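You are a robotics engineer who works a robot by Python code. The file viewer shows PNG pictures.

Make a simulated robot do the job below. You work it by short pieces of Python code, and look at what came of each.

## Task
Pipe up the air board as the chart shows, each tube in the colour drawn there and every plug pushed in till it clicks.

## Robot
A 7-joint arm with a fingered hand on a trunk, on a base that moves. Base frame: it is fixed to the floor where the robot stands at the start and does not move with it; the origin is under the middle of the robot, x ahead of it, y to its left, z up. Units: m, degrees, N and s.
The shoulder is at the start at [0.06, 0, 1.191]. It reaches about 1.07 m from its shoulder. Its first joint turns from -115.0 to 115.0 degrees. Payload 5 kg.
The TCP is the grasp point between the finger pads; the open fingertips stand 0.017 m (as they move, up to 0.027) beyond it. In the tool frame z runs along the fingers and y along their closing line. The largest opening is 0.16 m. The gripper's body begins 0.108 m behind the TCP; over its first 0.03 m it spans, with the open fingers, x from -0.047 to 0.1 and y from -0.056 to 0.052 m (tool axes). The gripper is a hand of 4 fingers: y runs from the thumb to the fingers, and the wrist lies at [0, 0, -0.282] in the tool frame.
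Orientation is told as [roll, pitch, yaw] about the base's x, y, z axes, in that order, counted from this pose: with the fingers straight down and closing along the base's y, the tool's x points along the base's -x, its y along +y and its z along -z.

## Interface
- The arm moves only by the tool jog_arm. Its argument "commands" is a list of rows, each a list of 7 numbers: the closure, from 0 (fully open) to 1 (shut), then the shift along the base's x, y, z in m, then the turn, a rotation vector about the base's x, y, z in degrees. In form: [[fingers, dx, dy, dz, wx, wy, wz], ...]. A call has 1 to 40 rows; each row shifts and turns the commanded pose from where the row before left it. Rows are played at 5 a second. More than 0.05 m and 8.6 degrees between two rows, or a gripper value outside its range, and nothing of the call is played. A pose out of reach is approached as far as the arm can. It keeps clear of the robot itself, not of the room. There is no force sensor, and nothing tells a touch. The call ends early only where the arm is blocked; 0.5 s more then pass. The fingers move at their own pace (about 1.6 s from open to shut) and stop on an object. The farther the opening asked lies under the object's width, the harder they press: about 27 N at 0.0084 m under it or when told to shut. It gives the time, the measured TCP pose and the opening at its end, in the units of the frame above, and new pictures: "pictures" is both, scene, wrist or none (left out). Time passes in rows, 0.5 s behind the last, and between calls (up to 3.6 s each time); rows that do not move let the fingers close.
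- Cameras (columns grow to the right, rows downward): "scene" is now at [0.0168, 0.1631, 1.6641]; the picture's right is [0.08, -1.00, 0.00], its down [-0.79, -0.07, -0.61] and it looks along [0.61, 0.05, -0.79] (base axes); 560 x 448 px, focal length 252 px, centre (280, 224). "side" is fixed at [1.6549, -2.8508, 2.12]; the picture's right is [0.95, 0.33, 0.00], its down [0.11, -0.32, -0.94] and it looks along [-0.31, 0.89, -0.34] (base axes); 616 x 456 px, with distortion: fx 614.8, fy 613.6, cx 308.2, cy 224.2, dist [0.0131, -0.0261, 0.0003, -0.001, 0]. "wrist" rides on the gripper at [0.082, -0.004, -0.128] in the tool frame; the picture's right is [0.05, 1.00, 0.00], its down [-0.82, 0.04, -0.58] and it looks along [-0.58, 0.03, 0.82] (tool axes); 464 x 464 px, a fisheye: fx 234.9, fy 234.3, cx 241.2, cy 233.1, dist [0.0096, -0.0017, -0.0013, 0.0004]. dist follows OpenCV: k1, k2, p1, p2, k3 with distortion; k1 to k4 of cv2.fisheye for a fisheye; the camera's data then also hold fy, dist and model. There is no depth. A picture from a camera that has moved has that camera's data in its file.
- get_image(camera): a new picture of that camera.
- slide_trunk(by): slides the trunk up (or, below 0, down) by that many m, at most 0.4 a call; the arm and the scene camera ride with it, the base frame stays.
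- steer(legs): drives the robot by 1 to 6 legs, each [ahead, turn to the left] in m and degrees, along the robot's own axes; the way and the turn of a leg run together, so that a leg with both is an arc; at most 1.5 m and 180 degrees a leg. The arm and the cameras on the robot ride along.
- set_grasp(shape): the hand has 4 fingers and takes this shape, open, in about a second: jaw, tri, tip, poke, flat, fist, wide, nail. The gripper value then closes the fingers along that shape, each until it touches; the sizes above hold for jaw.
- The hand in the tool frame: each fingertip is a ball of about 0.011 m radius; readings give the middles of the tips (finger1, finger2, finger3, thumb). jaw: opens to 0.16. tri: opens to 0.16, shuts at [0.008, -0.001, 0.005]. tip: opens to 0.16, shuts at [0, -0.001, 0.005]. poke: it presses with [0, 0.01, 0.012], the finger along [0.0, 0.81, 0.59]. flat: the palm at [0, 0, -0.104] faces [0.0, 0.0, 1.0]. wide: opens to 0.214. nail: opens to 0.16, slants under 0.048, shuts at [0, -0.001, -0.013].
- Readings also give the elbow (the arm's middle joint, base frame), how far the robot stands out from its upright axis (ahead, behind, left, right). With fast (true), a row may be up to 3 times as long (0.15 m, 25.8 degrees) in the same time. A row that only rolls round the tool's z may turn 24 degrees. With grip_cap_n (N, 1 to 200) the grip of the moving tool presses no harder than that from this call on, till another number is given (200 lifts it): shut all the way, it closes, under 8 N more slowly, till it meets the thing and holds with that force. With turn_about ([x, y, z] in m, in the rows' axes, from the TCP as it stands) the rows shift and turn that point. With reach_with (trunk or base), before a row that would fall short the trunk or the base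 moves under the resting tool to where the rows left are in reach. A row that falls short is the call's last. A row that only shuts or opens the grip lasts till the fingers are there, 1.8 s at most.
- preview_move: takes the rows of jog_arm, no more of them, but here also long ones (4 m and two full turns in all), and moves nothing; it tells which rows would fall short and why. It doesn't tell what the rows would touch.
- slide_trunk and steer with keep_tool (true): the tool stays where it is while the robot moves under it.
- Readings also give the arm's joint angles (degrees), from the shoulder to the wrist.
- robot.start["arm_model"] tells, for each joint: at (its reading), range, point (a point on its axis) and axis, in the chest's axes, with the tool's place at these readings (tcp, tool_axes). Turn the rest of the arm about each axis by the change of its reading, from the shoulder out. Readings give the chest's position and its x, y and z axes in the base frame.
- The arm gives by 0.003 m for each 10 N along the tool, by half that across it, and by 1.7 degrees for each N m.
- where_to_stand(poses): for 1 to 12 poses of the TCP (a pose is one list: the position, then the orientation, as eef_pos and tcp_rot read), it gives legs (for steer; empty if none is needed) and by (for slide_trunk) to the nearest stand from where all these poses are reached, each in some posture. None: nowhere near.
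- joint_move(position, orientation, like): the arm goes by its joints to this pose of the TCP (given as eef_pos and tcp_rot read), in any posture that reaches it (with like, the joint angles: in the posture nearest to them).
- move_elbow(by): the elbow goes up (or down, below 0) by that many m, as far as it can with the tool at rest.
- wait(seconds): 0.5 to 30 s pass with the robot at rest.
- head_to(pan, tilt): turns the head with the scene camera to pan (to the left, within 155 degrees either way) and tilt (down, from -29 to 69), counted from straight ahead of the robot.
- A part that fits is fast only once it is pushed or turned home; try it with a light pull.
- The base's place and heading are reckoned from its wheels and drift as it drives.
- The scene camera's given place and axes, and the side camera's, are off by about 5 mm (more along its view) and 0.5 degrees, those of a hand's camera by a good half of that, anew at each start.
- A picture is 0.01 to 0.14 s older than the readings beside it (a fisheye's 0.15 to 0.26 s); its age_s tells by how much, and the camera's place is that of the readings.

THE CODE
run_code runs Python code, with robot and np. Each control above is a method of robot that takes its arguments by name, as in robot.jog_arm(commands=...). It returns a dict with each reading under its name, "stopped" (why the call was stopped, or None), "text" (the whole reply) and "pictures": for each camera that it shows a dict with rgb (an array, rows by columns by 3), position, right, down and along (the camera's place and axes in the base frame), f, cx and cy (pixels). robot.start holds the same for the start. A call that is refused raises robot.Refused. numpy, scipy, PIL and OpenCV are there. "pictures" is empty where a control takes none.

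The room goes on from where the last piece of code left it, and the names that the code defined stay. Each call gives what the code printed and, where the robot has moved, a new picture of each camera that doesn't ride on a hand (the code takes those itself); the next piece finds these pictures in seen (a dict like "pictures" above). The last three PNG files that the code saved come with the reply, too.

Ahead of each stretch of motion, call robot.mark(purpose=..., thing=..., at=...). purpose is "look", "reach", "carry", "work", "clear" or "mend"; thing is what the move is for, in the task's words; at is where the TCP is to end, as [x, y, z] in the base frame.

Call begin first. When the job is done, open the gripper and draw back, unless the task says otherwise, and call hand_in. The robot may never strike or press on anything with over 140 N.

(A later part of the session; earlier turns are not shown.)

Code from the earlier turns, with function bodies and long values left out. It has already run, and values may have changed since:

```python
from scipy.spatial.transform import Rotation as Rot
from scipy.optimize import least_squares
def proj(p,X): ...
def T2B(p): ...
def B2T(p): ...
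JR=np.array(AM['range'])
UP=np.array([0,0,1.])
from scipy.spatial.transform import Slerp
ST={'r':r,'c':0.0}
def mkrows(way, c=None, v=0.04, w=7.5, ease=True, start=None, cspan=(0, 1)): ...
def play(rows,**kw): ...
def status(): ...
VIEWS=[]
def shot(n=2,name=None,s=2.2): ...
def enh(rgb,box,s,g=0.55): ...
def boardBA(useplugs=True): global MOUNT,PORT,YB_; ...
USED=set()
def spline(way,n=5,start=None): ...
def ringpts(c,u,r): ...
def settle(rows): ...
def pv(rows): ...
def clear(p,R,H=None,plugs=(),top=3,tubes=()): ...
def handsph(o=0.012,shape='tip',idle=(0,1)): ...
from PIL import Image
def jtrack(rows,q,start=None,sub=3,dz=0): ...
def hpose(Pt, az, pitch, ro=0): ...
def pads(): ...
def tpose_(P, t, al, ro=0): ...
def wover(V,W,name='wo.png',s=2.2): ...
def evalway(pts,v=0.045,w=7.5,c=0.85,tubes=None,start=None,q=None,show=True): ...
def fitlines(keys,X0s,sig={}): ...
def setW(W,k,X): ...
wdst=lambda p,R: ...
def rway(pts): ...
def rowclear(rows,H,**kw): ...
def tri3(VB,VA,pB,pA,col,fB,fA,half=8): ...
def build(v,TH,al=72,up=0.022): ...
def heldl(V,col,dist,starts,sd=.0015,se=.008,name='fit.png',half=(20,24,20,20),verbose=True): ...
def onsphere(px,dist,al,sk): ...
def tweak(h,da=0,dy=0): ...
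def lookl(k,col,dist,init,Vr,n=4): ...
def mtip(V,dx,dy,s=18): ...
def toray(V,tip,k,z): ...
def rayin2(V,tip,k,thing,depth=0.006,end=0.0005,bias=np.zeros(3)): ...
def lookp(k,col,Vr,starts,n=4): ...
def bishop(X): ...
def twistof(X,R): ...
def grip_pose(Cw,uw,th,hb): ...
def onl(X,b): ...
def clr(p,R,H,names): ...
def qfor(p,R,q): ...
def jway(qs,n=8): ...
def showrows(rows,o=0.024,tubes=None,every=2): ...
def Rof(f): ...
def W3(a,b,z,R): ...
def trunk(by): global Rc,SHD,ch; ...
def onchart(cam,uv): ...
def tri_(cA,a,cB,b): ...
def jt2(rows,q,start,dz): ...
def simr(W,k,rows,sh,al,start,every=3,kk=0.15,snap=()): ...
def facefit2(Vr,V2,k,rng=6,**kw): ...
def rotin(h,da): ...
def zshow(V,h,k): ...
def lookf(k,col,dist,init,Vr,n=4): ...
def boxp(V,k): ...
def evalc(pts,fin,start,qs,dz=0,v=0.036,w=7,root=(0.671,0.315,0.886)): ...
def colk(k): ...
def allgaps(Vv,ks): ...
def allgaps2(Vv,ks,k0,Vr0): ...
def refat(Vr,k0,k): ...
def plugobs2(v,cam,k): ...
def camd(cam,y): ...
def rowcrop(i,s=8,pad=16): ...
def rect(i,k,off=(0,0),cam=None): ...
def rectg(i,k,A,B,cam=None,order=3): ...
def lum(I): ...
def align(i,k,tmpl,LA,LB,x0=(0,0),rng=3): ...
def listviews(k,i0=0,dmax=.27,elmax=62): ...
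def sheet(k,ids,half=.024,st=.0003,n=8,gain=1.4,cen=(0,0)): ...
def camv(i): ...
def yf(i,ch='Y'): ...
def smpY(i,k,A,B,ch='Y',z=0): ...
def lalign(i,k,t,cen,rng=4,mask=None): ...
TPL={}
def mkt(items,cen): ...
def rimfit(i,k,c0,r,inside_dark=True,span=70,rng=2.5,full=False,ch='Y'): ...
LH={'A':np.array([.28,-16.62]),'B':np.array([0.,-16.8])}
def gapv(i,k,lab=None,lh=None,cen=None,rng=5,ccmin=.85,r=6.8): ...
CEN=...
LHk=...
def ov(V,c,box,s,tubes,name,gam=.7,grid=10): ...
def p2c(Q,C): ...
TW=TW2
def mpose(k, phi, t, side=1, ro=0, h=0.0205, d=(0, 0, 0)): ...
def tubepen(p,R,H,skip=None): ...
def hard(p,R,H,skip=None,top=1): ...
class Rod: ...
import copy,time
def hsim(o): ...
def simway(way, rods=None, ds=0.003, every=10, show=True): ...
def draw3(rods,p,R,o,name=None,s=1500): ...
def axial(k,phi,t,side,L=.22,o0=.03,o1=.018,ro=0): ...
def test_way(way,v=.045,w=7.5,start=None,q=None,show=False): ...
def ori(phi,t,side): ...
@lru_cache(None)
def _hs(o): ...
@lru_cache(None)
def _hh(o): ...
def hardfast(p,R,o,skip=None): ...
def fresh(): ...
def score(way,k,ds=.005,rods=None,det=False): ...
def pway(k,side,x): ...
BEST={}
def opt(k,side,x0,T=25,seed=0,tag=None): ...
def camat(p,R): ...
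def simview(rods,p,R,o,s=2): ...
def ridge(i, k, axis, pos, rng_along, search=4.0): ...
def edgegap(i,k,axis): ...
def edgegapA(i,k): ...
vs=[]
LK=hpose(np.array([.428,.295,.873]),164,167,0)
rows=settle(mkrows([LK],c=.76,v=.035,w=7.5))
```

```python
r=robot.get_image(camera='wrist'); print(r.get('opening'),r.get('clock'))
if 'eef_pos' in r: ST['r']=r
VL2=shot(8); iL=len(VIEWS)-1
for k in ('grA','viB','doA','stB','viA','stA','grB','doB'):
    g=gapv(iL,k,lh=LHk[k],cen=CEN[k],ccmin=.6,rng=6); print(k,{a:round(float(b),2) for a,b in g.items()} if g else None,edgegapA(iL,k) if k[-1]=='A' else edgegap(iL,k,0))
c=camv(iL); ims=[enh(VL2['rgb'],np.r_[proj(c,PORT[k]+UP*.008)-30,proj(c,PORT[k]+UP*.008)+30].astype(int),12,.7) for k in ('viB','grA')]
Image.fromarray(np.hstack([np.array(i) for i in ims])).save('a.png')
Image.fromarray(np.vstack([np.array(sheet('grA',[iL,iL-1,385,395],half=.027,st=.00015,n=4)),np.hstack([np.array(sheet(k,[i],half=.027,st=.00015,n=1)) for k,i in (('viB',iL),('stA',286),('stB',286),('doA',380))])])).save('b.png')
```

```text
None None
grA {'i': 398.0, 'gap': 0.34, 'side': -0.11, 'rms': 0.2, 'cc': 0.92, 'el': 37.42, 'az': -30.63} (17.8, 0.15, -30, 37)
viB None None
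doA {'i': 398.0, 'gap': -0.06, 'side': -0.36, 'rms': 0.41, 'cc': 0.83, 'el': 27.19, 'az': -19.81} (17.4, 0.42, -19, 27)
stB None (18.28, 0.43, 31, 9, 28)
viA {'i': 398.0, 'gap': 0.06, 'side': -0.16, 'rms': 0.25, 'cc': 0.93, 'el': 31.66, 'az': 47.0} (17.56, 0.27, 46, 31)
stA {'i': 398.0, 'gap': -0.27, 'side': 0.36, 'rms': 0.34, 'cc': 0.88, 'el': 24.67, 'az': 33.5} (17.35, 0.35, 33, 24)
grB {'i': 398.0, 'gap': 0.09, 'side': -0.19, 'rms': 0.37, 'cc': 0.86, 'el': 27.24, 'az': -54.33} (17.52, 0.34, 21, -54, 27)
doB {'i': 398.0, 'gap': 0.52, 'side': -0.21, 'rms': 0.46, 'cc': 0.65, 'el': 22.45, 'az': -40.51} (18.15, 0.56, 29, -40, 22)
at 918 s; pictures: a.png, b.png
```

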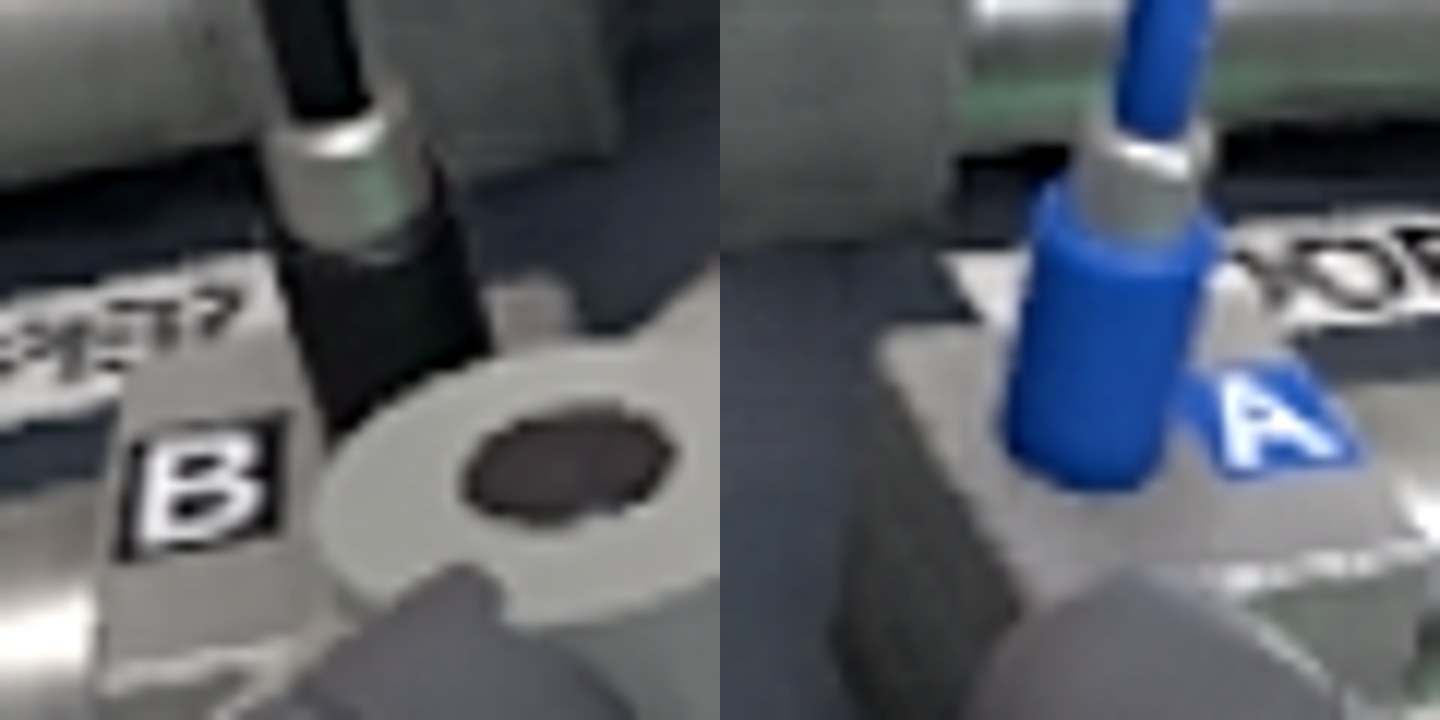

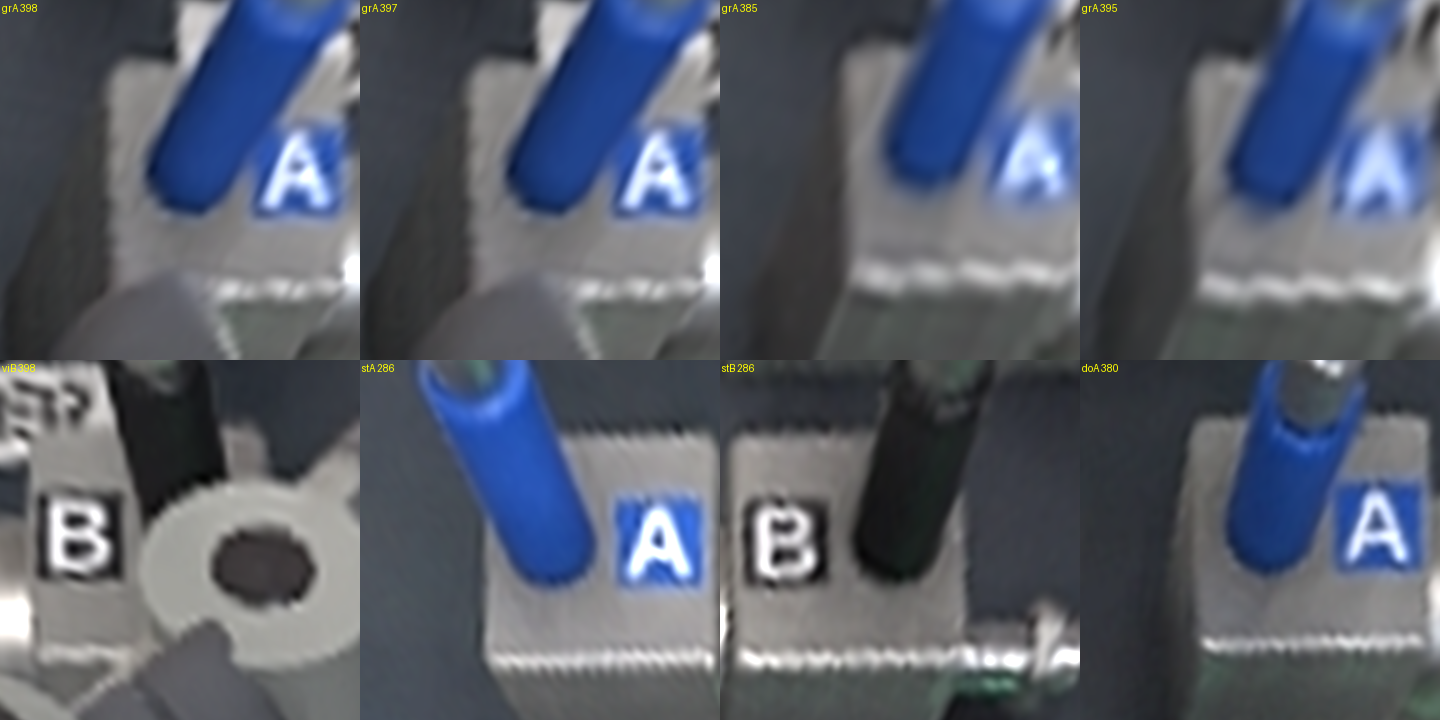

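```python
def disp(i,k):
    lab=k[-1]; lh=LH[lab] if len(k)==2 else LHk[k]; x,cc=lalign(i,k,TPL[lab],-lh if len(k)==2 else CEN[k],rng=5)
    if cc<.88: return None
    h=x+lh; rf=rimfit(i,k,h,6.8,span=80)
    if rf is None or rf[2]>.25: return None
    return (i,rf[0]-h,rf[3],rf[4],rf[2])
DS={}
for k in ['RA','YA','GA','WA','RB','YB','GB','WB']:
    i0={'RA':59,'RB':135,'YB':130,'GB':151,'YA':162,'WB':176,'GA':190,'WA':203}[k]
    DS[k]=[d for d in (disp(i,k) for i,dist,el,az in listviews(k,i0,.3,85)) if d]
    print(k,' '.join('%d[%d,%d](%.1f,%.1f)'%(i,np.degrees(az),np.degrees(el),d[0],d[1]) for i,d,az,el,_ in DS[k]))
    A=np.vstack([np.c_[np.eye(2),np.array([np.cos(az),np.sin(az)])/np.tan(el),np.array([np.cos(az),np.sin(az)])] for _,d,az,el,_ in DS[k]]); y=np.concatenate([d for _,d,_,_,_ in DS[k]])
    for cols in ([0,1,2],[0,1,2,3]):
        s=least_squares(lambda x:A[:,cols]@x-y,np.zeros(len(cols)),loss='soft_l1',f_scale=.15); sd=np.sqrt(np.diag(np.linalg.inv(A[:,cols].T@A[:,cols])))*np.std(s.fun)
        print('   da,db,gap(,r bias)',np.round(s.x,2),'+-',np.round(sd,2),'rms %.2f'%np.std(s.fun))
```

```text
RA 162[21,61](0.5,0.3) 186[55,59](0.5,0.3) 190[44,57](0.2,0.3) 203[52,49](0.7,0.6) 244[-33,46](1.1,-0.1) 245[-32,47](0.8,-0.1) 247[-33,43](0.7,-0.3) 255[-32,44](0.7,-0.1) 297[16,49](0.9,0.2) 298[15,48](1.2,0.6) 300[15,47](0.9,0.6) 302[18,46](1.0,0.4) 303[19,45](0.9,0.5) 304[18,45](1.1,0.4) 305[18,46](0.9,0.3) 306[12,50](0.8,0.3) 307[12,50](0.8,0.3) 308[19,44](0.8,0.5) 309[19,45](0.8,0.5) 310[19,44](0.8,0.4) 311[19,43](1.0,0.5) 312[19,43](1.0,0.5) 313[19,44](0.9,0.4) 314[13,49](0.7,0.2) 382[8,33](1.0,0.2)
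   da,db,gap(,r bias) [0.33 0.2  0.59] +- [0.07 0.03 0.07] rms 0.14
   da,db,gap(,r bias) [ 0.34  0.2   0.68 -0.1 ] +- [0.07 0.03 0.16 0.16] rms 0.14
YA 162[-3,62](0.2,0.1) 190[24,63](0.4,0.3) 203[40,55](0.7,0.4) 247[-45,38](0.5,-0.1) 297[1,51](0.4,-0.0) 298[0,49](1.1,0.2) 302[0,48](0.5,-0.1) 303[0,47](0.5,-0.0) 304[0,47](0.6,-0.0) 305[0,47](0.5,-0.2) 306[-2,51](0.7,0.0) 307[-2,51](0.7,0.0) 308[1,46](0.6,0.0) 309[1,47](0.5,-0.0) 310[1,46](0.4,-0.1) 311[1,45](0.7,0.1) 312[1,45](0.7,0.1) 313[1,46](0.6,0.0) 314[-1,49](0.7,-0.2) 330[44,38](0.2,0.2) 331[45,38](0.3,0.2) 332[45,38](0.2,0.2)
   da,db,gap(,r bias) [0.32 0.02 0.24] +- [0.08 0.04 0.09] rms 0.16
   da,db,gap(,r bias) [ 0.12  0.01 -0.35  0.76] +- [0.09 0.03 0.16 0.18] rms 0.15
GA 203[21,60](0.1,0.1) 244[-53,36](0.1,-0.4) 299[-17,47](0.1,0.4) 300[-17,47](0.1,0.3) 301[-16,47](-0.1,0.3) 302[-17,46](-0.3,0.1) 303[-17,46](-0.3,0.1) 304[-18,45](-0.2,-0.1) 305[-18,46](-0.2,-0.1) 308[-16,45](-0.2,0.0) 309[-16,45](-0.3,-0.0) 310[-16,45](-0.3,-0.1) 311[-16,43](-0.2,0.1) 312[-16,44](-0.2,0.1) 313[-16,44](-0.2,-0.0) 314[-15,48](0.2,0.1) 331[33,43](-0.4,0.2) 335[24,41](-0.2,0.2) 338[25,42](-0.5,0.2) 339[17,47](-0.2,0.2) 340[17,47](-0.1,0.2) 378[-14,31](-0.2,0.2) 387[-14,33](-0.2,0.0) 388[-14,33](-0.2,0.0)
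   da,db,gap(,r bias) [-0.3   0.11  0.11] +- [0.08 0.04 0.08] rms 0.16
   da,db,gap(,r bias) [-0.37  0.11 -0.1   0.3 ] +- [0.09 0.03 0.14 0.18] rms 0.16
WA 203[-3,62](-0.1,-0.0) 302[-33,42](-0.1,0.0) 303[-32,42](-0.2,0.1) 304[-33,41](-0.0,0.1) 305[-33,42](-0.3,0.0) 308[-31,41](-0.1,0.2) 313[-32,41](-0.1,0.1) 329[10,44](-0.1,0.1) 333[8,46](-0.2,0.2) 335[8,44](-0.2,0.3) 336[8,44](-0.2,0.3) 337[8,43](-0.2,0.3) 338[8,44](-0.2,0.3) 356[0,38](0.2,0.6) 357[0,38](-0.3,0.2)
   da,db,gap(,r bias) [-0.35  0.23  0.19] +- [0.09 0.04 0.09] rms 0.13
   da,db,gap(,r bias) [-0.37  0.23  0.08  0.14] +- [0.1  0.04 0.2  0.24] rms 0.13
RB 151[47,52](0.2,0.3) 184[41,55](0.2,0.2) 185[42,57](0.4,-0.1) 186[41,53](0.2,0.1) 187[41,52](0.4,0.4) 188[41,50](0.1,0.2) 189[42,51](0.2,0.3) 190[34,52](0.2,-0.3) 247[-26,38](0.4,-0.3) 257[-26,36](0.3,-0.2) 259[-26,36](0.3,-0.3) 299[12,41](0.1,0.5) 300[12,41](0.1,0.5)
   da,db,gap(,r bias) [-0.02  0.02  0.34] +- [0.1  0.06 0.1 ] rms 0.19
   da,db,gap(,r bias) [-0.08 -0.03  0.13  0.26] +- [0.11 0.08 0.24 0.28] rms 0.19
YB 151[32,58](0.7,0.5) 176[44,54](0.6,0.6) 198[42,55](0.7,0.3) 199[42,54](0.7,0.7) 200[42,52](0.7,0.8) 201[41,51](0.7,0.7) 202[42,51](0.5,0.5) 203[32,50](0.9,0.5) 298[0,43](1.4,0.4) 301[0,42](0.9,0.2)
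   da,db,gap(,r bias) [0.3  0.26 0.68] +- [0.11 0.07 0.15] rms 0.14
   da,db,gap(,r bias) [ 0.31  0.27  0.75 -0.06] +- [0.13 0.09 0.32 0.32] rms 0.14
GB 151[10,62](0.2,0.1) 162[-20,53](0.3,-0.1) 176[27,59](-0.1,0.1) 187[-4,59](0.5,0.4) 303[-13,39](0.0,-0.2)
   da,db,gap(,r bias) [0.12 0.05 0.1 ] +- [0.22 0.1  0.29] rms 0.21
   da,db,gap(,r bias) [-0.05  0.02 -0.23  0.41] +- [0.3  0.09 0.38 0.4 ] rms 0.20
WB 176[3,62](0.2,-0.0) 187[-29,55](0.3,-0.1) 188[-28,54](0.4,-0.0) 189[-29,55](0.4,-0.1) 190[-20,55](0.3,-0.2) 302[-27,37](0.4,0.1) 305[-27,37](0.2,-0.1) 308[-26,36](0.1,-0.1) 309[-26,37](0.2,0.1) 310[-26,36](0.1,-0.0)
   da,db,gap(,r bias) [ 0.43 -0.13 -0.19] +- [0.07 0.04 0.08] rms 0.09
   da,db,gap(,r bias) [ 0.3  -0.07 -0.22  0.17] +- [0.15 0.07 0.08 0.18] rms 0.09
at 918 s; pictures: none, as the robot has not moved
```

```python
opt('YB',-1,None,30,seed=3)
wYB=pway('YB',-1,BEST['YB',-1,None][1]); 
for p,R,o in wYB: print(np.round(B2T(p),3),o,'wd %.3f'%wdst(p,R))
p0,R0_=ST['cmd']; Rg=wYB[0][1]; sl=Slerp([0,1],Rot.from_matrix([R0_,Rg]))
def transit(x):
    f=lambda s,v:Rot.from_rotvec(T2B(np.radians(v))).as_matrix()@sl(s).as_matrix()
    return [W3(.412,.305+x[0],1.0,f(.15,x[3:6]*.5)),W3(.47,.32+x[1],1.115,f(.5,x[3:6])),W3(.61,.33+x[2],1.135,f(.85,x[6:9])),wYB[0][:2]]
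def tcost(x,show=False):
    rows=mkrows(spline(transit(x)),v=.045,w=7.5); tr=jtrack(rows,ST['r']['joint angles'],sub=2); Q=np.array([q for q,_,_ in tr]); m=np.minimum(Q-JR[:,0],JR[:,1]-Q).min()
    cl=min(rowclear(rows,handsph(.09,idle=(0,)),tubes=TW)[1:])[0]
    if show: print(len(rows),m,cl,np.abs(np.diff(Q,axis=0)).max())
    return len(rows)*.3+max(0,18-m)+max(0,22-cl)*.3+max(e for _,e,_ in tr)*1e3+np.abs(np.diff(Q,axis=0)).max()*.3
x=np.zeros(9); c=tcost(x,True); rs=np.random.RandomState(0); t0=time.time()
while time.time()-t0<35:
    y=x+rs.randn(9)*np.r_[[.015]*3,[6]*6]*(rs.rand(9)<.5); d=tcost(y)
    if d<c: x,c=y,d
print(np.round(x,3)); tcost(x,True); XT=x
rows=settle(mkrows(spline(transit(XT)),c=1-wYB[0][2]/.16,v=.045,w=7.5)); showrows(rows,o=.09,every=1); print(pv(rows))
```

```text
('YB', -1, None) 76 [39, 21, 26, 33, 37, 54, 48, 11, 40, 100, 43, 26] (np.float64(2.334787751658427), {'P': ('0.6N', '37'), 'RB': ('0.7N', '6')}, np.float64(3.8))
[0.728 0.314 1.082] 0.09953537540788199 wd 0.746
[0.741 0.306 0.927] 0.09953537540788199 wd 0.773
[0.71  0.309 0.924] 0.054035583257241296 wd 0.750
[0.711 0.267 0.887] 0.018 wd 0.740
17 0.0 33.9 17.804218721325938
[  0.125   0.004   0.    -29.403 -10.108 -26.231 -18.828 -13.806 -12.595]
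21 4.489452317624455 32.2 9.623509868282007
0 [0.421 0.314 0.886] tilt 77 to -17 wd 0.59 [-81, 88, 10, 96, 131, -104, 126] el 1.34 (12.5, 'plug viB', 'thn')
1 [0.417 0.351 0.91 ] tilt 76 to -20 wd 0.60 [-80, 85, 13, 92, 135, -108, 118] el 1.36 (36.0, 'plug viB', 'th0')
2 [0.413 0.387 0.936] tilt 76 to -22 wd 0.62 [-79, 83, 14, 87, 140, -112, 111] el 1.37 (44.2, 'GA', 'th0')
3 [0.411 0.417 0.968] tilt 75 to -26 wd 0.64 [-78, 80, 16, 83, 145, -117, 103] el 1.39 (32.2, 'GA', 'thn')
4 [0.413 0.428 1.004] tilt 73 to -31 wd 0.65 [-76, 77, 19, 81, 150, -121, 96] el 1.42 (42.1, 'GA', 'thn')
5 [0.419 0.416 1.033] tilt 70 to -36 wd 0.64 [-72, 72, 21, 84, 154, -122, 90] el 1.45 (51.3, 'GA', 'thn')
6 [0.427 0.394 1.058] tilt 67 to -42 wd 0.62 [-67, 67, 24, 88, 157, -121, 85] el 1.48 (59.9, 'GA', 'thn')
7 [0.439 0.369 1.08 ] tilt 63 to -48 wd 0.60 [-60, 63, 27, 92, 158, -120, 79] el 1.51 (69.2, 'GA', 'thn')
8 [0.454 0.344 1.1  ] tilt 59 to -53 wd 0.58 [-53, 59, 31, 96, 159, -118, 73] el 1.53 (78.2, 'GA', 'thn')
9 [0.473 0.324 1.116] tilt 55 to -58 wd 0.57 [-46, 56, 35, 98, 160, -117, 65] el 1.55 (75.0, 'GB', 'thn')
10 [0.496 0.313 1.128] tilt 51 to -62 wd 0.57 [-38, 54, 39, 98, 159, -116, 56] el 1.57 (74.6, 'GB', 'thn')
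11 [0.521 0.312 1.136] tilt 46 to -65 wd 0.58 [-32, 54, 43, 97, 157, -115, 46] el 1.57 (72.4, 'WB', 'thn')
12 [0.547 0.316 1.14 ] tilt 41 to -68 wd 0.59 [-26, 55, 48, 94, 156, -114, 37] el 1.56 (63.2, 'WB', 'thn')
13 [0.574 0.322 1.14 ] tilt 36 to -71 wd 0.60 [-21, 57, 52, 91, 154, -113, 27] el 1.55 (58.0, 'WB', 'thn')
14 [0.599 0.328 1.137] tilt 31 to -75 wd 0.62 [-16, 60, 55, 87, 153, -112, 18] el 1.54 (57.5, 'WB', 'thn')
15 [0.624 0.332 1.131] tilt 27 to -81 wd 0.64 [-13, 63, 59, 83, 152, -112, 9] el 1.52 (57.8, 'WB', 'thn')
16 [0.648 0.332 1.123] tilt 23 to -90 wd 0.66 [-10, 67, 62, 77, 152, -113, 0] el 1.50 (59.5, 'WB', 'thn')
17 [0.672 0.329 1.113] tilt 20 to -103 wd 0.68 [-8, 71, 64, 71, 153, -115, -9] el 1.47 (62.3, 'WB', 'thn')
18 [0.695 0.324 1.101] tilt 19 to -118 wd 0.70 [-7, 76, 66, 64, 155, -117, -18] el 1.44 (66.9, 'WB', 'thn')
19 [0.717 0.318 1.088] tilt 20 to -134 wd 0.73 [-8, 80, 68, 54, 157, -122, -27] el 1.42 (62.3, 'YB', 'f2n')
20 [0.728 0.314 1.082] tilt 21 to -141 wd 0.75 [-9, 82, 69, 48, 159, -125, -31] el 1.40 (61.1, 'YB', 'f2n')
21 [0.728 0.314 1.082] tilt 21 to -141 wd 0.75 [-9, 82, 69, 48, 159, -125, -31] el 1.40 (61.1, 'YB', 'f2n')
rows 22 margin [31, 67, 78, 46, 4, 39, 46] err 0.0001 clear (32.2, 'GA', 'thn') maxstep 10
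every row is in reach
at 918 s; pictures: scene, side
```

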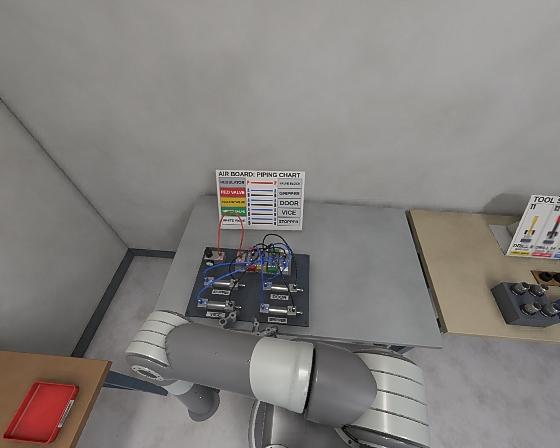

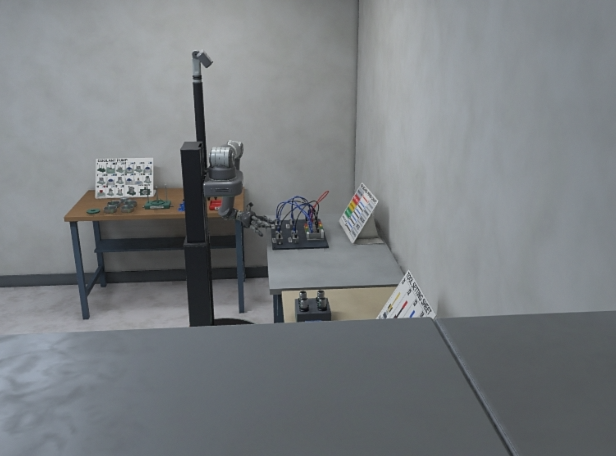

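```python
XT2=XT.copy(); XT2[0]=.0; XT2[1]=-.005; XT2[2]=-.012; XT2[3:]*=.7
rows=settle(mkrows(spline(transit(XT2)),c=1-wYB[0][2]/.16,v=.045,w=7.5)); showrows(rows,o=.09,every=2)
rows2=mkrows([w[:2] for w in wYB[1:]],v=.03,start=wYB[0][:2])
print(robot.preview_move(commands=(rows+rows2)[:40])['text'])
```

```text
0 [0.42  0.297 0.896] tilt 76 to -17 wd 0.56 [-80, 86, 11, 100, 130, -103, 127] el 1.35 (21.2, 'plug viB', 'thn')
2 [0.412 0.304 0.985] tilt 71 to -24 wd 0.52 [-74, 71, 17, 110, 136, -105, 113] el 1.45 (43.6, 'GB', 'thn')
4 [0.423 0.309 1.054] tilt 63 to -32 wd 0.50 [-62, 59, 26, 113, 141, -105, 93] el 1.53 (66.1, 'GB', 'thn')
6 [0.448 0.313 1.097] tilt 53 to -42 wd 0.50 [-48, 51, 35, 112, 144, -103, 72] el 1.58 (78.1, 'GB', 'thn')
8 [0.488 0.316 1.125] tilt 43 to -52 wd 0.52 [-34, 49, 43, 108, 147, -102, 50] el 1.60 (85.1, 'GB', 'thn')
10 [0.54  0.318 1.139] tilt 33 to -61 wd 0.55 [-21, 50, 51, 102, 149, -101, 28] el 1.59 (75.9, 'WB', 'thn')
12 [0.597 0.318 1.137] tilt 25 to -75 wd 0.60 [-11, 56, 57, 93, 150, -102, 8] el 1.56 (61.4, 'WB', 'thn')
14 [0.655 0.317 1.119] tilt 19 to -100 wd 0.65 [-6, 65, 61, 79, 153, -106, -12] el 1.51 (54.7, 'WB', 'thn')
16 [0.713 0.315 1.09 ] tilt 20 to -134 wd 0.73 [-8, 77, 63, 57, 160, -117, -30] el 1.43 (60.5, 'YB', 'f2n')
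18 [0.728 0.314 1.082] tilt 21 to -141 wd 0.75 [-10, 80, 63, 48, 162, -121, -34] el 1.41 (61.1, 'YB', 'f2n')
rows 19 margin [32, 67, 84, 34, 2, 43, 45] err 0.0001 clear (29.9, 'GB', 'thn') maxstep 13
every row is in reach
fingertips at the last pose, as now bent (base frame): [[0.674, 0.495, 0.887], [0.578, 0.507, 0.882], [0.648, 0.445, 0.909], [0.518, 0.539, 0.884]]
at 918 s; pictures: scene, side
```

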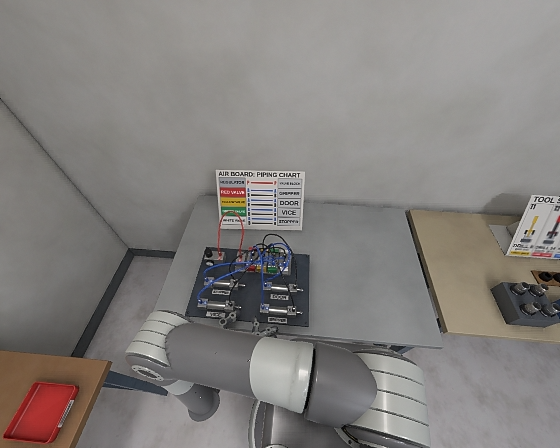

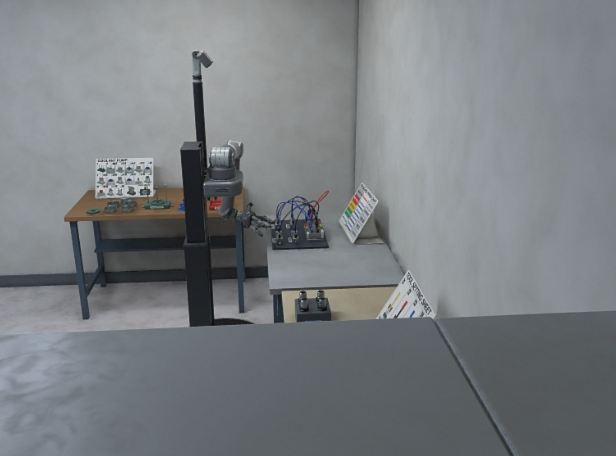

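```python
VL3=shot(8); iL=len(VIEWS)-1
for k in ('grA','viB'):
    g=gapv(iL,k,lh=LHk[k],cen=CEN[k],ccmin=.6,rng=6); print(k,{a:round(float(b),2) for a,b in g.items()} if g else None,edgegapA(iL,k) if k[-1]=='A' else edgegap(iL,k,0))
Image.fromarray(np.hstack([np.array(sheet(k,[i],half=.027,st=.00015,n=1)) for k,i in (('viB',iL),('stB',286),('grA',iL),('stA',286))])).save('b.png')
```

```text
grA {'i': 399.0, 'gap': 0.34, 'side': -0.09, 'rms': 0.21, 'cc': 0.92, 'el': 37.42, 'az': -30.63} (17.81, 0.16, -30, 37)
viB None None
at 918 s; pictures: b.png
```

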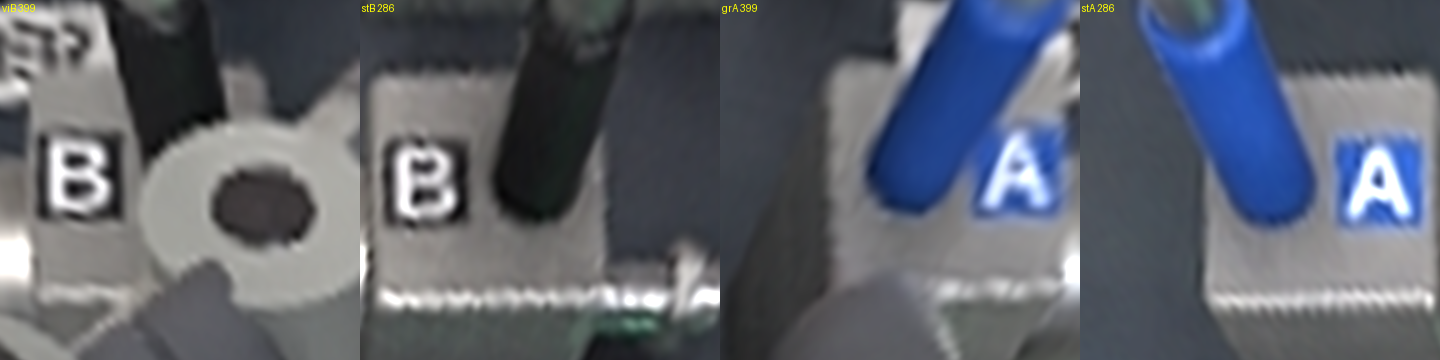

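```python
for P_,az,pit in (((.428,.295,.873),164,167),((.41,.285,.885),160,160),((.415,.28,.885),164,160),((.42,.275,.89),166,160),((.42,.27,.89),166,163),((.41,.28,.895),160,157),((.425,.27,.885),168,163)):
    p,R=hpose(np.array(P_),az,pit,0); c=camat(p,R); v=PORT['viB']-c['position']; Q=proj(c,ringpts(PORT['viB'],UP,.0068))
    print(P_,az,pit,'rim x %.0f-%.0f ymax %.0f'%(Q[:,0].min(),Q[:,0].max(),Q[:,1].max()),'d %.3f el %.0f'%(np.linalg.norm(v),np.degrees(np.arcsin(-v[2]/np.linalg.norm(v)))),clear(p,R,handsph(.04,idle=(0,)),plugs=USED,tubes=TW,top=1))
enh(VL3['rgb'],np.array([70,170,230,300]),7,.7).save('a.png')
```

```text
(0.428, 0.295, 0.873) 164 167 rim x 137-152 ymax 222 d 0.208 el 41 [(30.3, 'viBh', 'th0')]
(0.41, 0.285, 0.885) 160 160 rim x 126-140 ymax 218 d 0.227 el 45 [(51.3, 'virod', 'thn')]
(0.415, 0.28, 0.885) 164 160 rim x 126-139 ymax 218 d 0.228 el 45 [(48.2, 'grAh', 'f2n')]
(0.42, 0.275, 0.89) 166 160 rim x 124-138 ymax 223 d 0.231 el 46 [(45.1, 'plug grA', 'f2n')]
(0.42, 0.27, 0.89) 166 163 rim x 120-133 ymax 227 d 0.232 el 44 [(45.4, 'plug grA', 'f2n')]
(0.41, 0.28, 0.895) 160 157 rim x 125-138 ymax 223 d 0.235 el 48 [(59.0, 'plug grA', 'f2n')]
(0.425, 0.27, 0.885) 168 163 rim x 119-133 ymax 224 d 0.227 el 43 [(38.3, 'plug grA', 'f2n')]
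at 918 s; pictures: a.png
```

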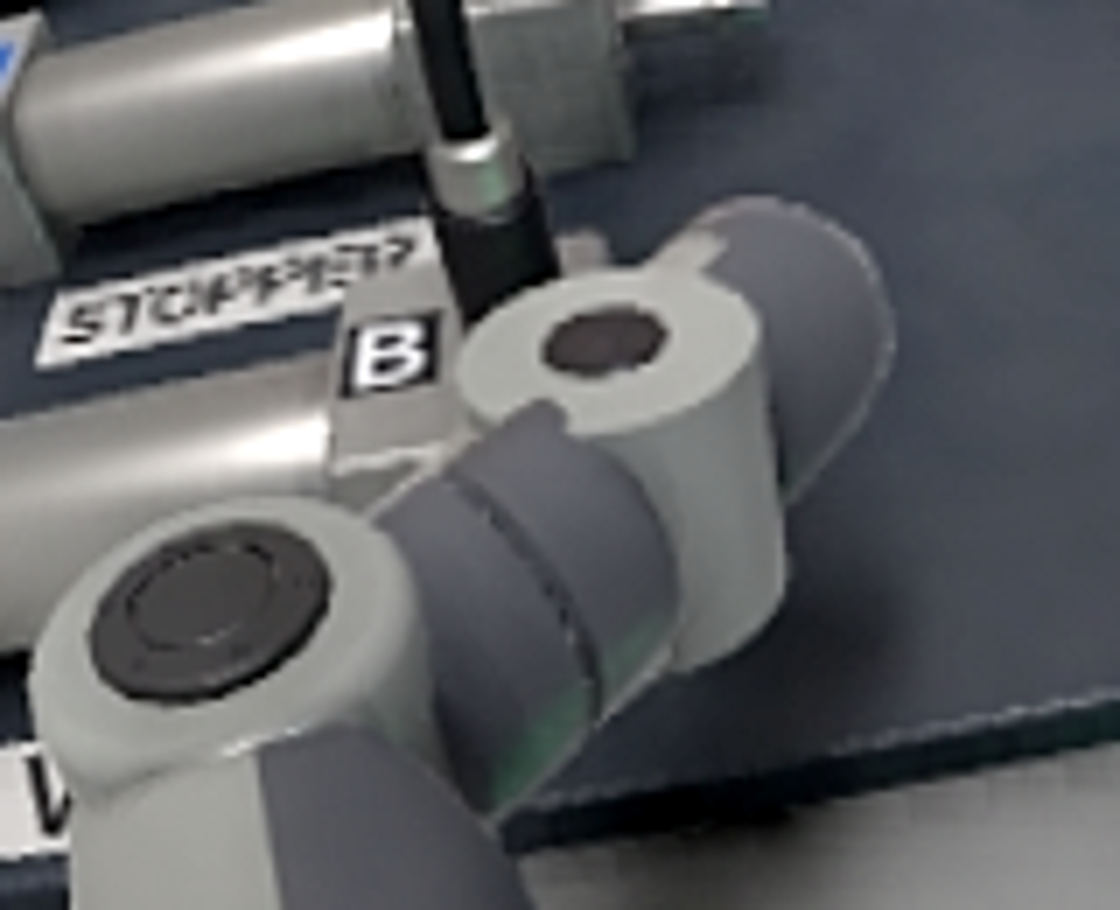

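```python
LK2=hpose(np.array([.422,.270,.887]),166,163,0)
rows=settle(mkrows([LK2],v=.02,w=7.5)); print(len(rows),min(rowclear(rows,handsph(.07,idle=(0,)),tubes=TW)),pv(rows))
play(rows); status(); robot.get_image(camera='wrist'); VL4=shot(8); iL=len(VIEWS)-1
for k in ('grA','viB','doA','viA','stB'):
    g=gapv(iL,k,lh=LHk[k],cen=CEN[k],ccmin=.6,rng=6); print(k,{a:round(float(b),2) for a,b in g.items()} if g else None,edgegapA(iL,k) if k[-1]=='A' else edgegap(iL,k,0))
Image.fromarray(np.hstack([np.array(sheet(k,[i],half=.027,st=.00015,n=1)) for k,i in (('viB',iL),('stB',286),('grA',iL),('doA',380))])).save('b.png')
```

```text
3 (33.4, 'viBh', 'th0') every row is in reach
t 918.7 tcp [0.2801 0.4105 0.889 ] T [0.4182 0.2684 0.889 ] rot [-0.4, 73.2, -171.3] open 0.038 | meas-cmd mm [ 1.7 -1.2  0.5] deg [ 0.15 -0.18  0.08] q [-80.4, 86.1, 10.2, 106.4, 123.7, -99.1, 133.9]
grA {'i': 400.0, 'gap': 0.07, 'side': 0.0, 'rms': 0.19, 'cc': 0.94, 'el': 44.17, 'az': -21.8} (18.09, 0.19, -21, 44)
viB {'i': 400.0, 'gap': 0.65, 'side': -0.64, 'rms': 0.19, 'cc': 0.95, 'el': 43.74, 'az': 24.54} (18.54, 0.19, 11, 24, 43)
doA {'i': 400.0, 'gap': -0.22, 'side': -0.01, 'rms': 0.22, 'cc': 0.87, 'el': 31.91, 'az': -13.57} None
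viA {'i': 400.0, 'gap': 0.13, 'side': -0.16, 'rms': 0.23, 'cc': 0.93, 'el': 33.21, 'az': 52.04} (17.69, 0.22, 52, 33)
stB {'i': 400.0, 'gap': 0.11, 'side': 0.08, 'rms': 0.32, 'cc': 0.81, 'el': 31.78, 'az': 15.66} None
at 919 s; pictures: scene, side, b.png
```

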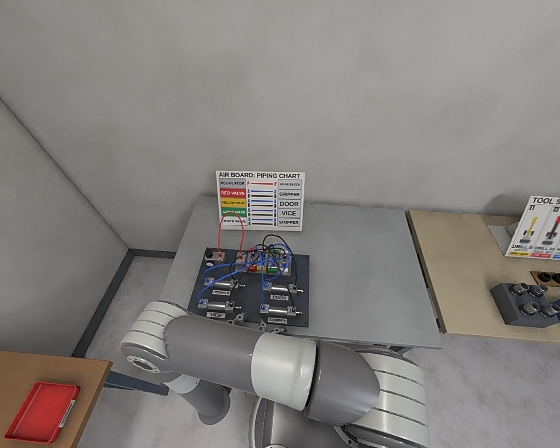

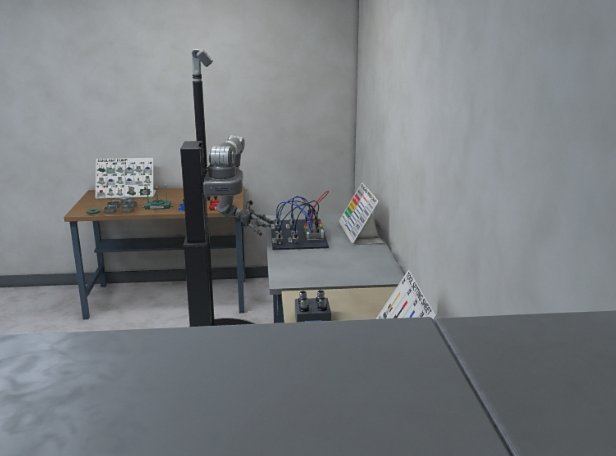

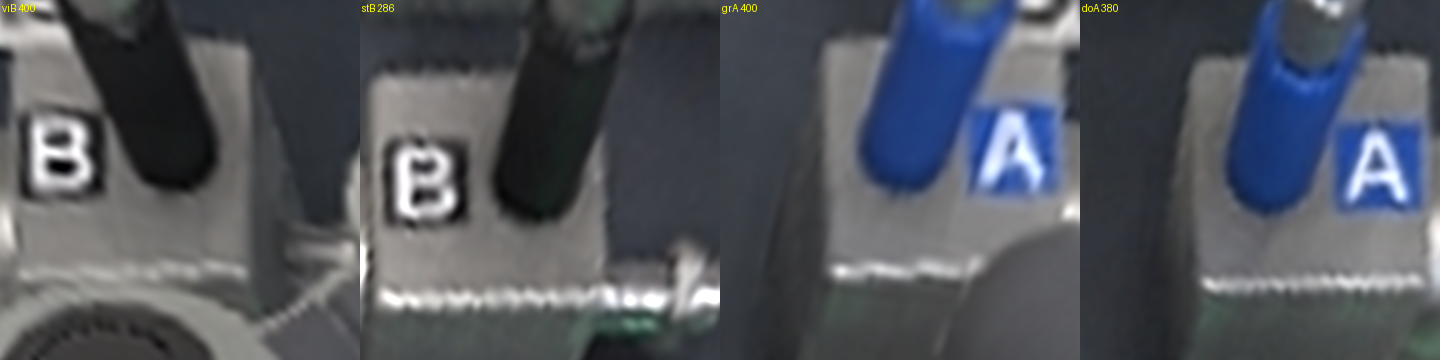

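```python
p0,R0_=ST['cmd']; sl=Slerp([0,1],Rot.from_matrix([R0_,Rg])); XT3=XT2.copy(); XT3[0]=-.015; XT3[1]=-.015
rows=settle(mkrows(spline(transit(XT3)),c=1-wYB[0][2]/.16,v=.04,w=7.0,cspan=(.3,1))); showrows(rows,o=.08,every=3); t_=pv(rows); print(t_)
if t_.startswith('every') and min(rowclear(rows,handsph(.08,idle=(0,)),tubes=TW))[0]>15:
    robot.mark(purpose='mend',thing="black tube's plug in the yellow valve's port B, not quite home",at=[float(x) for x in wYB[-1][0]])
    play(rows); status(); print(ST['r']['elbow']); robot.get_image(camera='wrist'); VH=shot(6,'w.png',3)
```

```text
0 [0.415 0.274 0.908] tilt 72 to -16 wd 0.52 [-79, 83, 12, 109, 125, -99, 130] el 1.38 (45.9, 'plug viB', 'th0')
3 [0.414 0.293 1.02 ] tilt 64 to -27 wd 0.48 [-66, 63, 23, 116, 134, -101, 104] el 1.51 (59.0, 'GB', 'thn')
6 [0.444 0.302 1.091] tilt 52 to -41 wd 0.48 [-48, 51, 35, 116, 141, -100, 74] el 1.59 (76.9, 'GB', 'thn')
9 [0.501 0.309 1.13 ] tilt 39 to -55 wd 0.52 [-28, 48, 46, 108, 147, -98, 42] el 1.61 (86.0, 'GB', 'thn')
12 [0.579 0.316 1.14 ] tilt 26 to -71 wd 0.58 [-13, 54, 54, 96, 150, -99, 13] el 1.58 (65.9, 'WB', 'thn')
15 [0.66  0.318 1.117] tilt 18 to -104 wd 0.66 [-7, 66, 60, 77, 154, -106, -14] el 1.51 (55.4, 'WB', 'thn')
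18 [0.728 0.314 1.082] tilt 21 to -141 wd 0.75 [-11, 80, 62, 48, 162, -120, -35] el 1.42 (61.0, 'YB', 'f2n')
19 [0.728 0.314 1.082] tilt 21 to -141 wd 0.75 [-11, 80, 62, 48, 162, -120, -35] el 1.42 (61.0, 'YB', 'f2n')
rows 20 margin [33, 66, 85, 30, 2, 44, 42] err 0.0001 clear (47.0, 'GB', 'thn') maxstep 12
every row is in reach
t 923.1 tcp [0.5505 0.5738 1.0845] T [0.7309 0.3131 1.0845] rot [0.0, -21.1, -117.5] open 0.0977 | meas-cmd mm [3.5 0.  2.5] deg [-0.01  0.01  0.22] q [-9.8, 82.0, 67.3, 47.4, 159.7, -123.7, -33.0]
[0.4732, 0.2914, 1.4061]
at 923 s; pictures: scene, side, w.png
```

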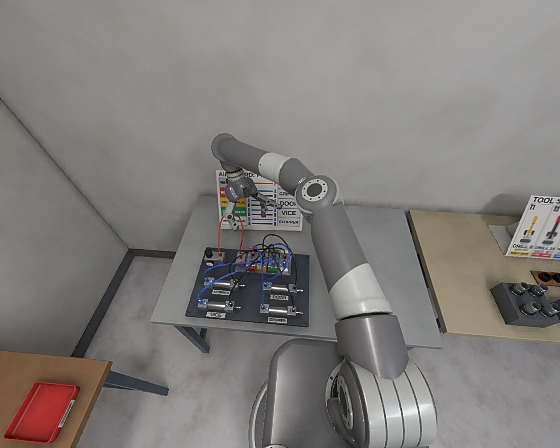

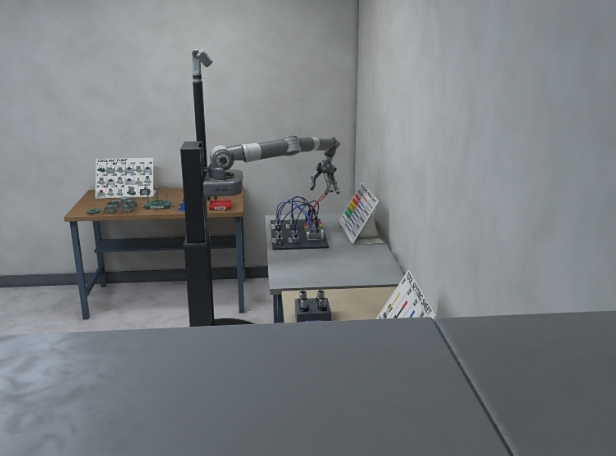

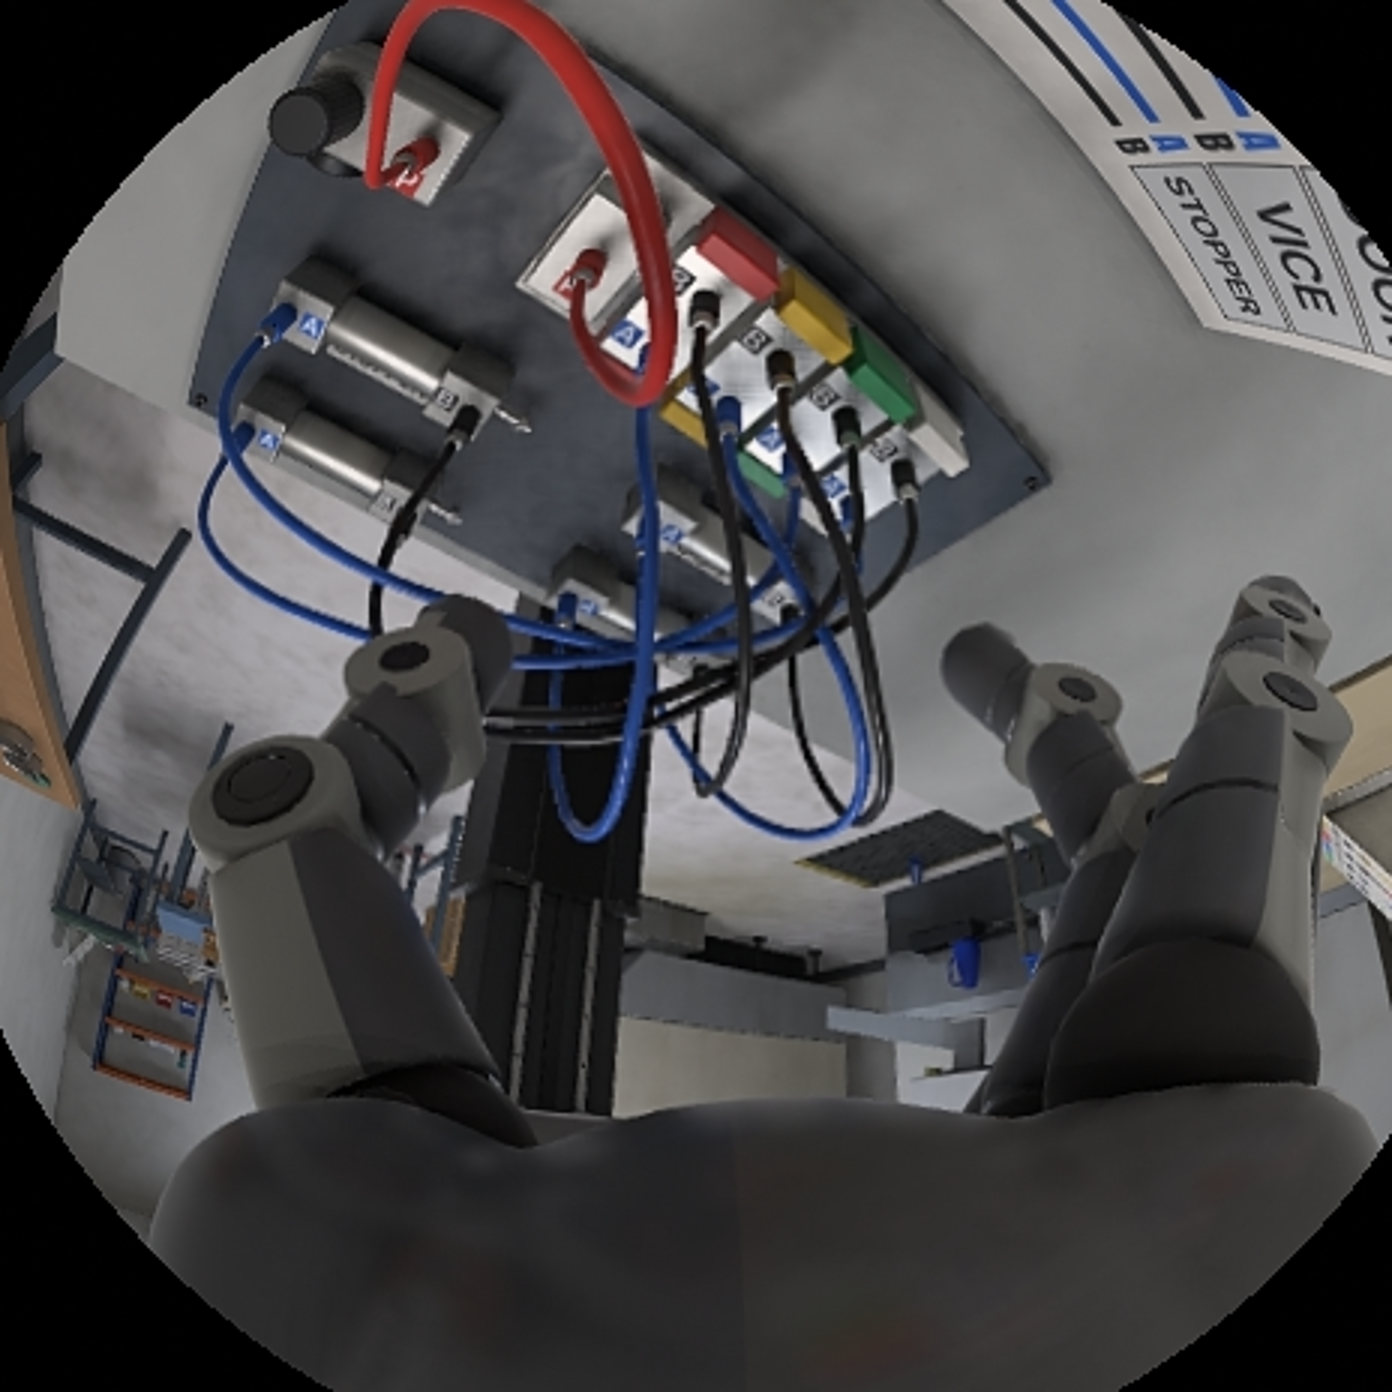

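```python
iH=len(VIEWS)-1; cH=camv(iH)
ov(VH,cH,[50,0,350,300],5,TW,'a.png',grid=50)
for k in ['RB','YB','GB','WB','RA','YA','GA','WA']:
    x,cc=lalign(iH,k,TPL[k[-1]],-LH[k[-1]],rng=7); h=x+LH[k[-1]]; rf=rimfit(iH,k,h,6.8,span=80)
    print(k,np.round(h,1),'cc %.2f'%cc,None if rf is None else (np.round(rf[0]-h,2),round(rf[2],2),int(np.degrees(rf[3])),int(np.degrees(rf[4]))))
Image.fromarray(np.hstack([np.array(sheet(k,[iH],half=.024,st=.00015,n=1,gain=1.0,cen=(0,.005))) for k in ('RB','YB','GB','WB','YA')])).save('b.png')
```

```text
RB [-1.  -6.5] cc 0.28 None
YB [1.5 0.4] cc 0.47 (array([-0.36, -0.86]), 0.24, -130, 61)
GB [1.7 0.6] cc 0.46 (array([-0.51, -0.63]), 0.33, -122, 56)
WB [9.3 3.3] cc 0.40 None
RA [-8.3  2.7] cc 0.41 None
YA [-7.9  2.6] cc 0.54 None
GA [2.9 1. ] cc 0.42 (array([-1.22, -1.49]), 0.48, -130, 53)
WA [-3.6 -8.7] cc 0.54 None
at 923 s; pictures: a.png, b.png
```

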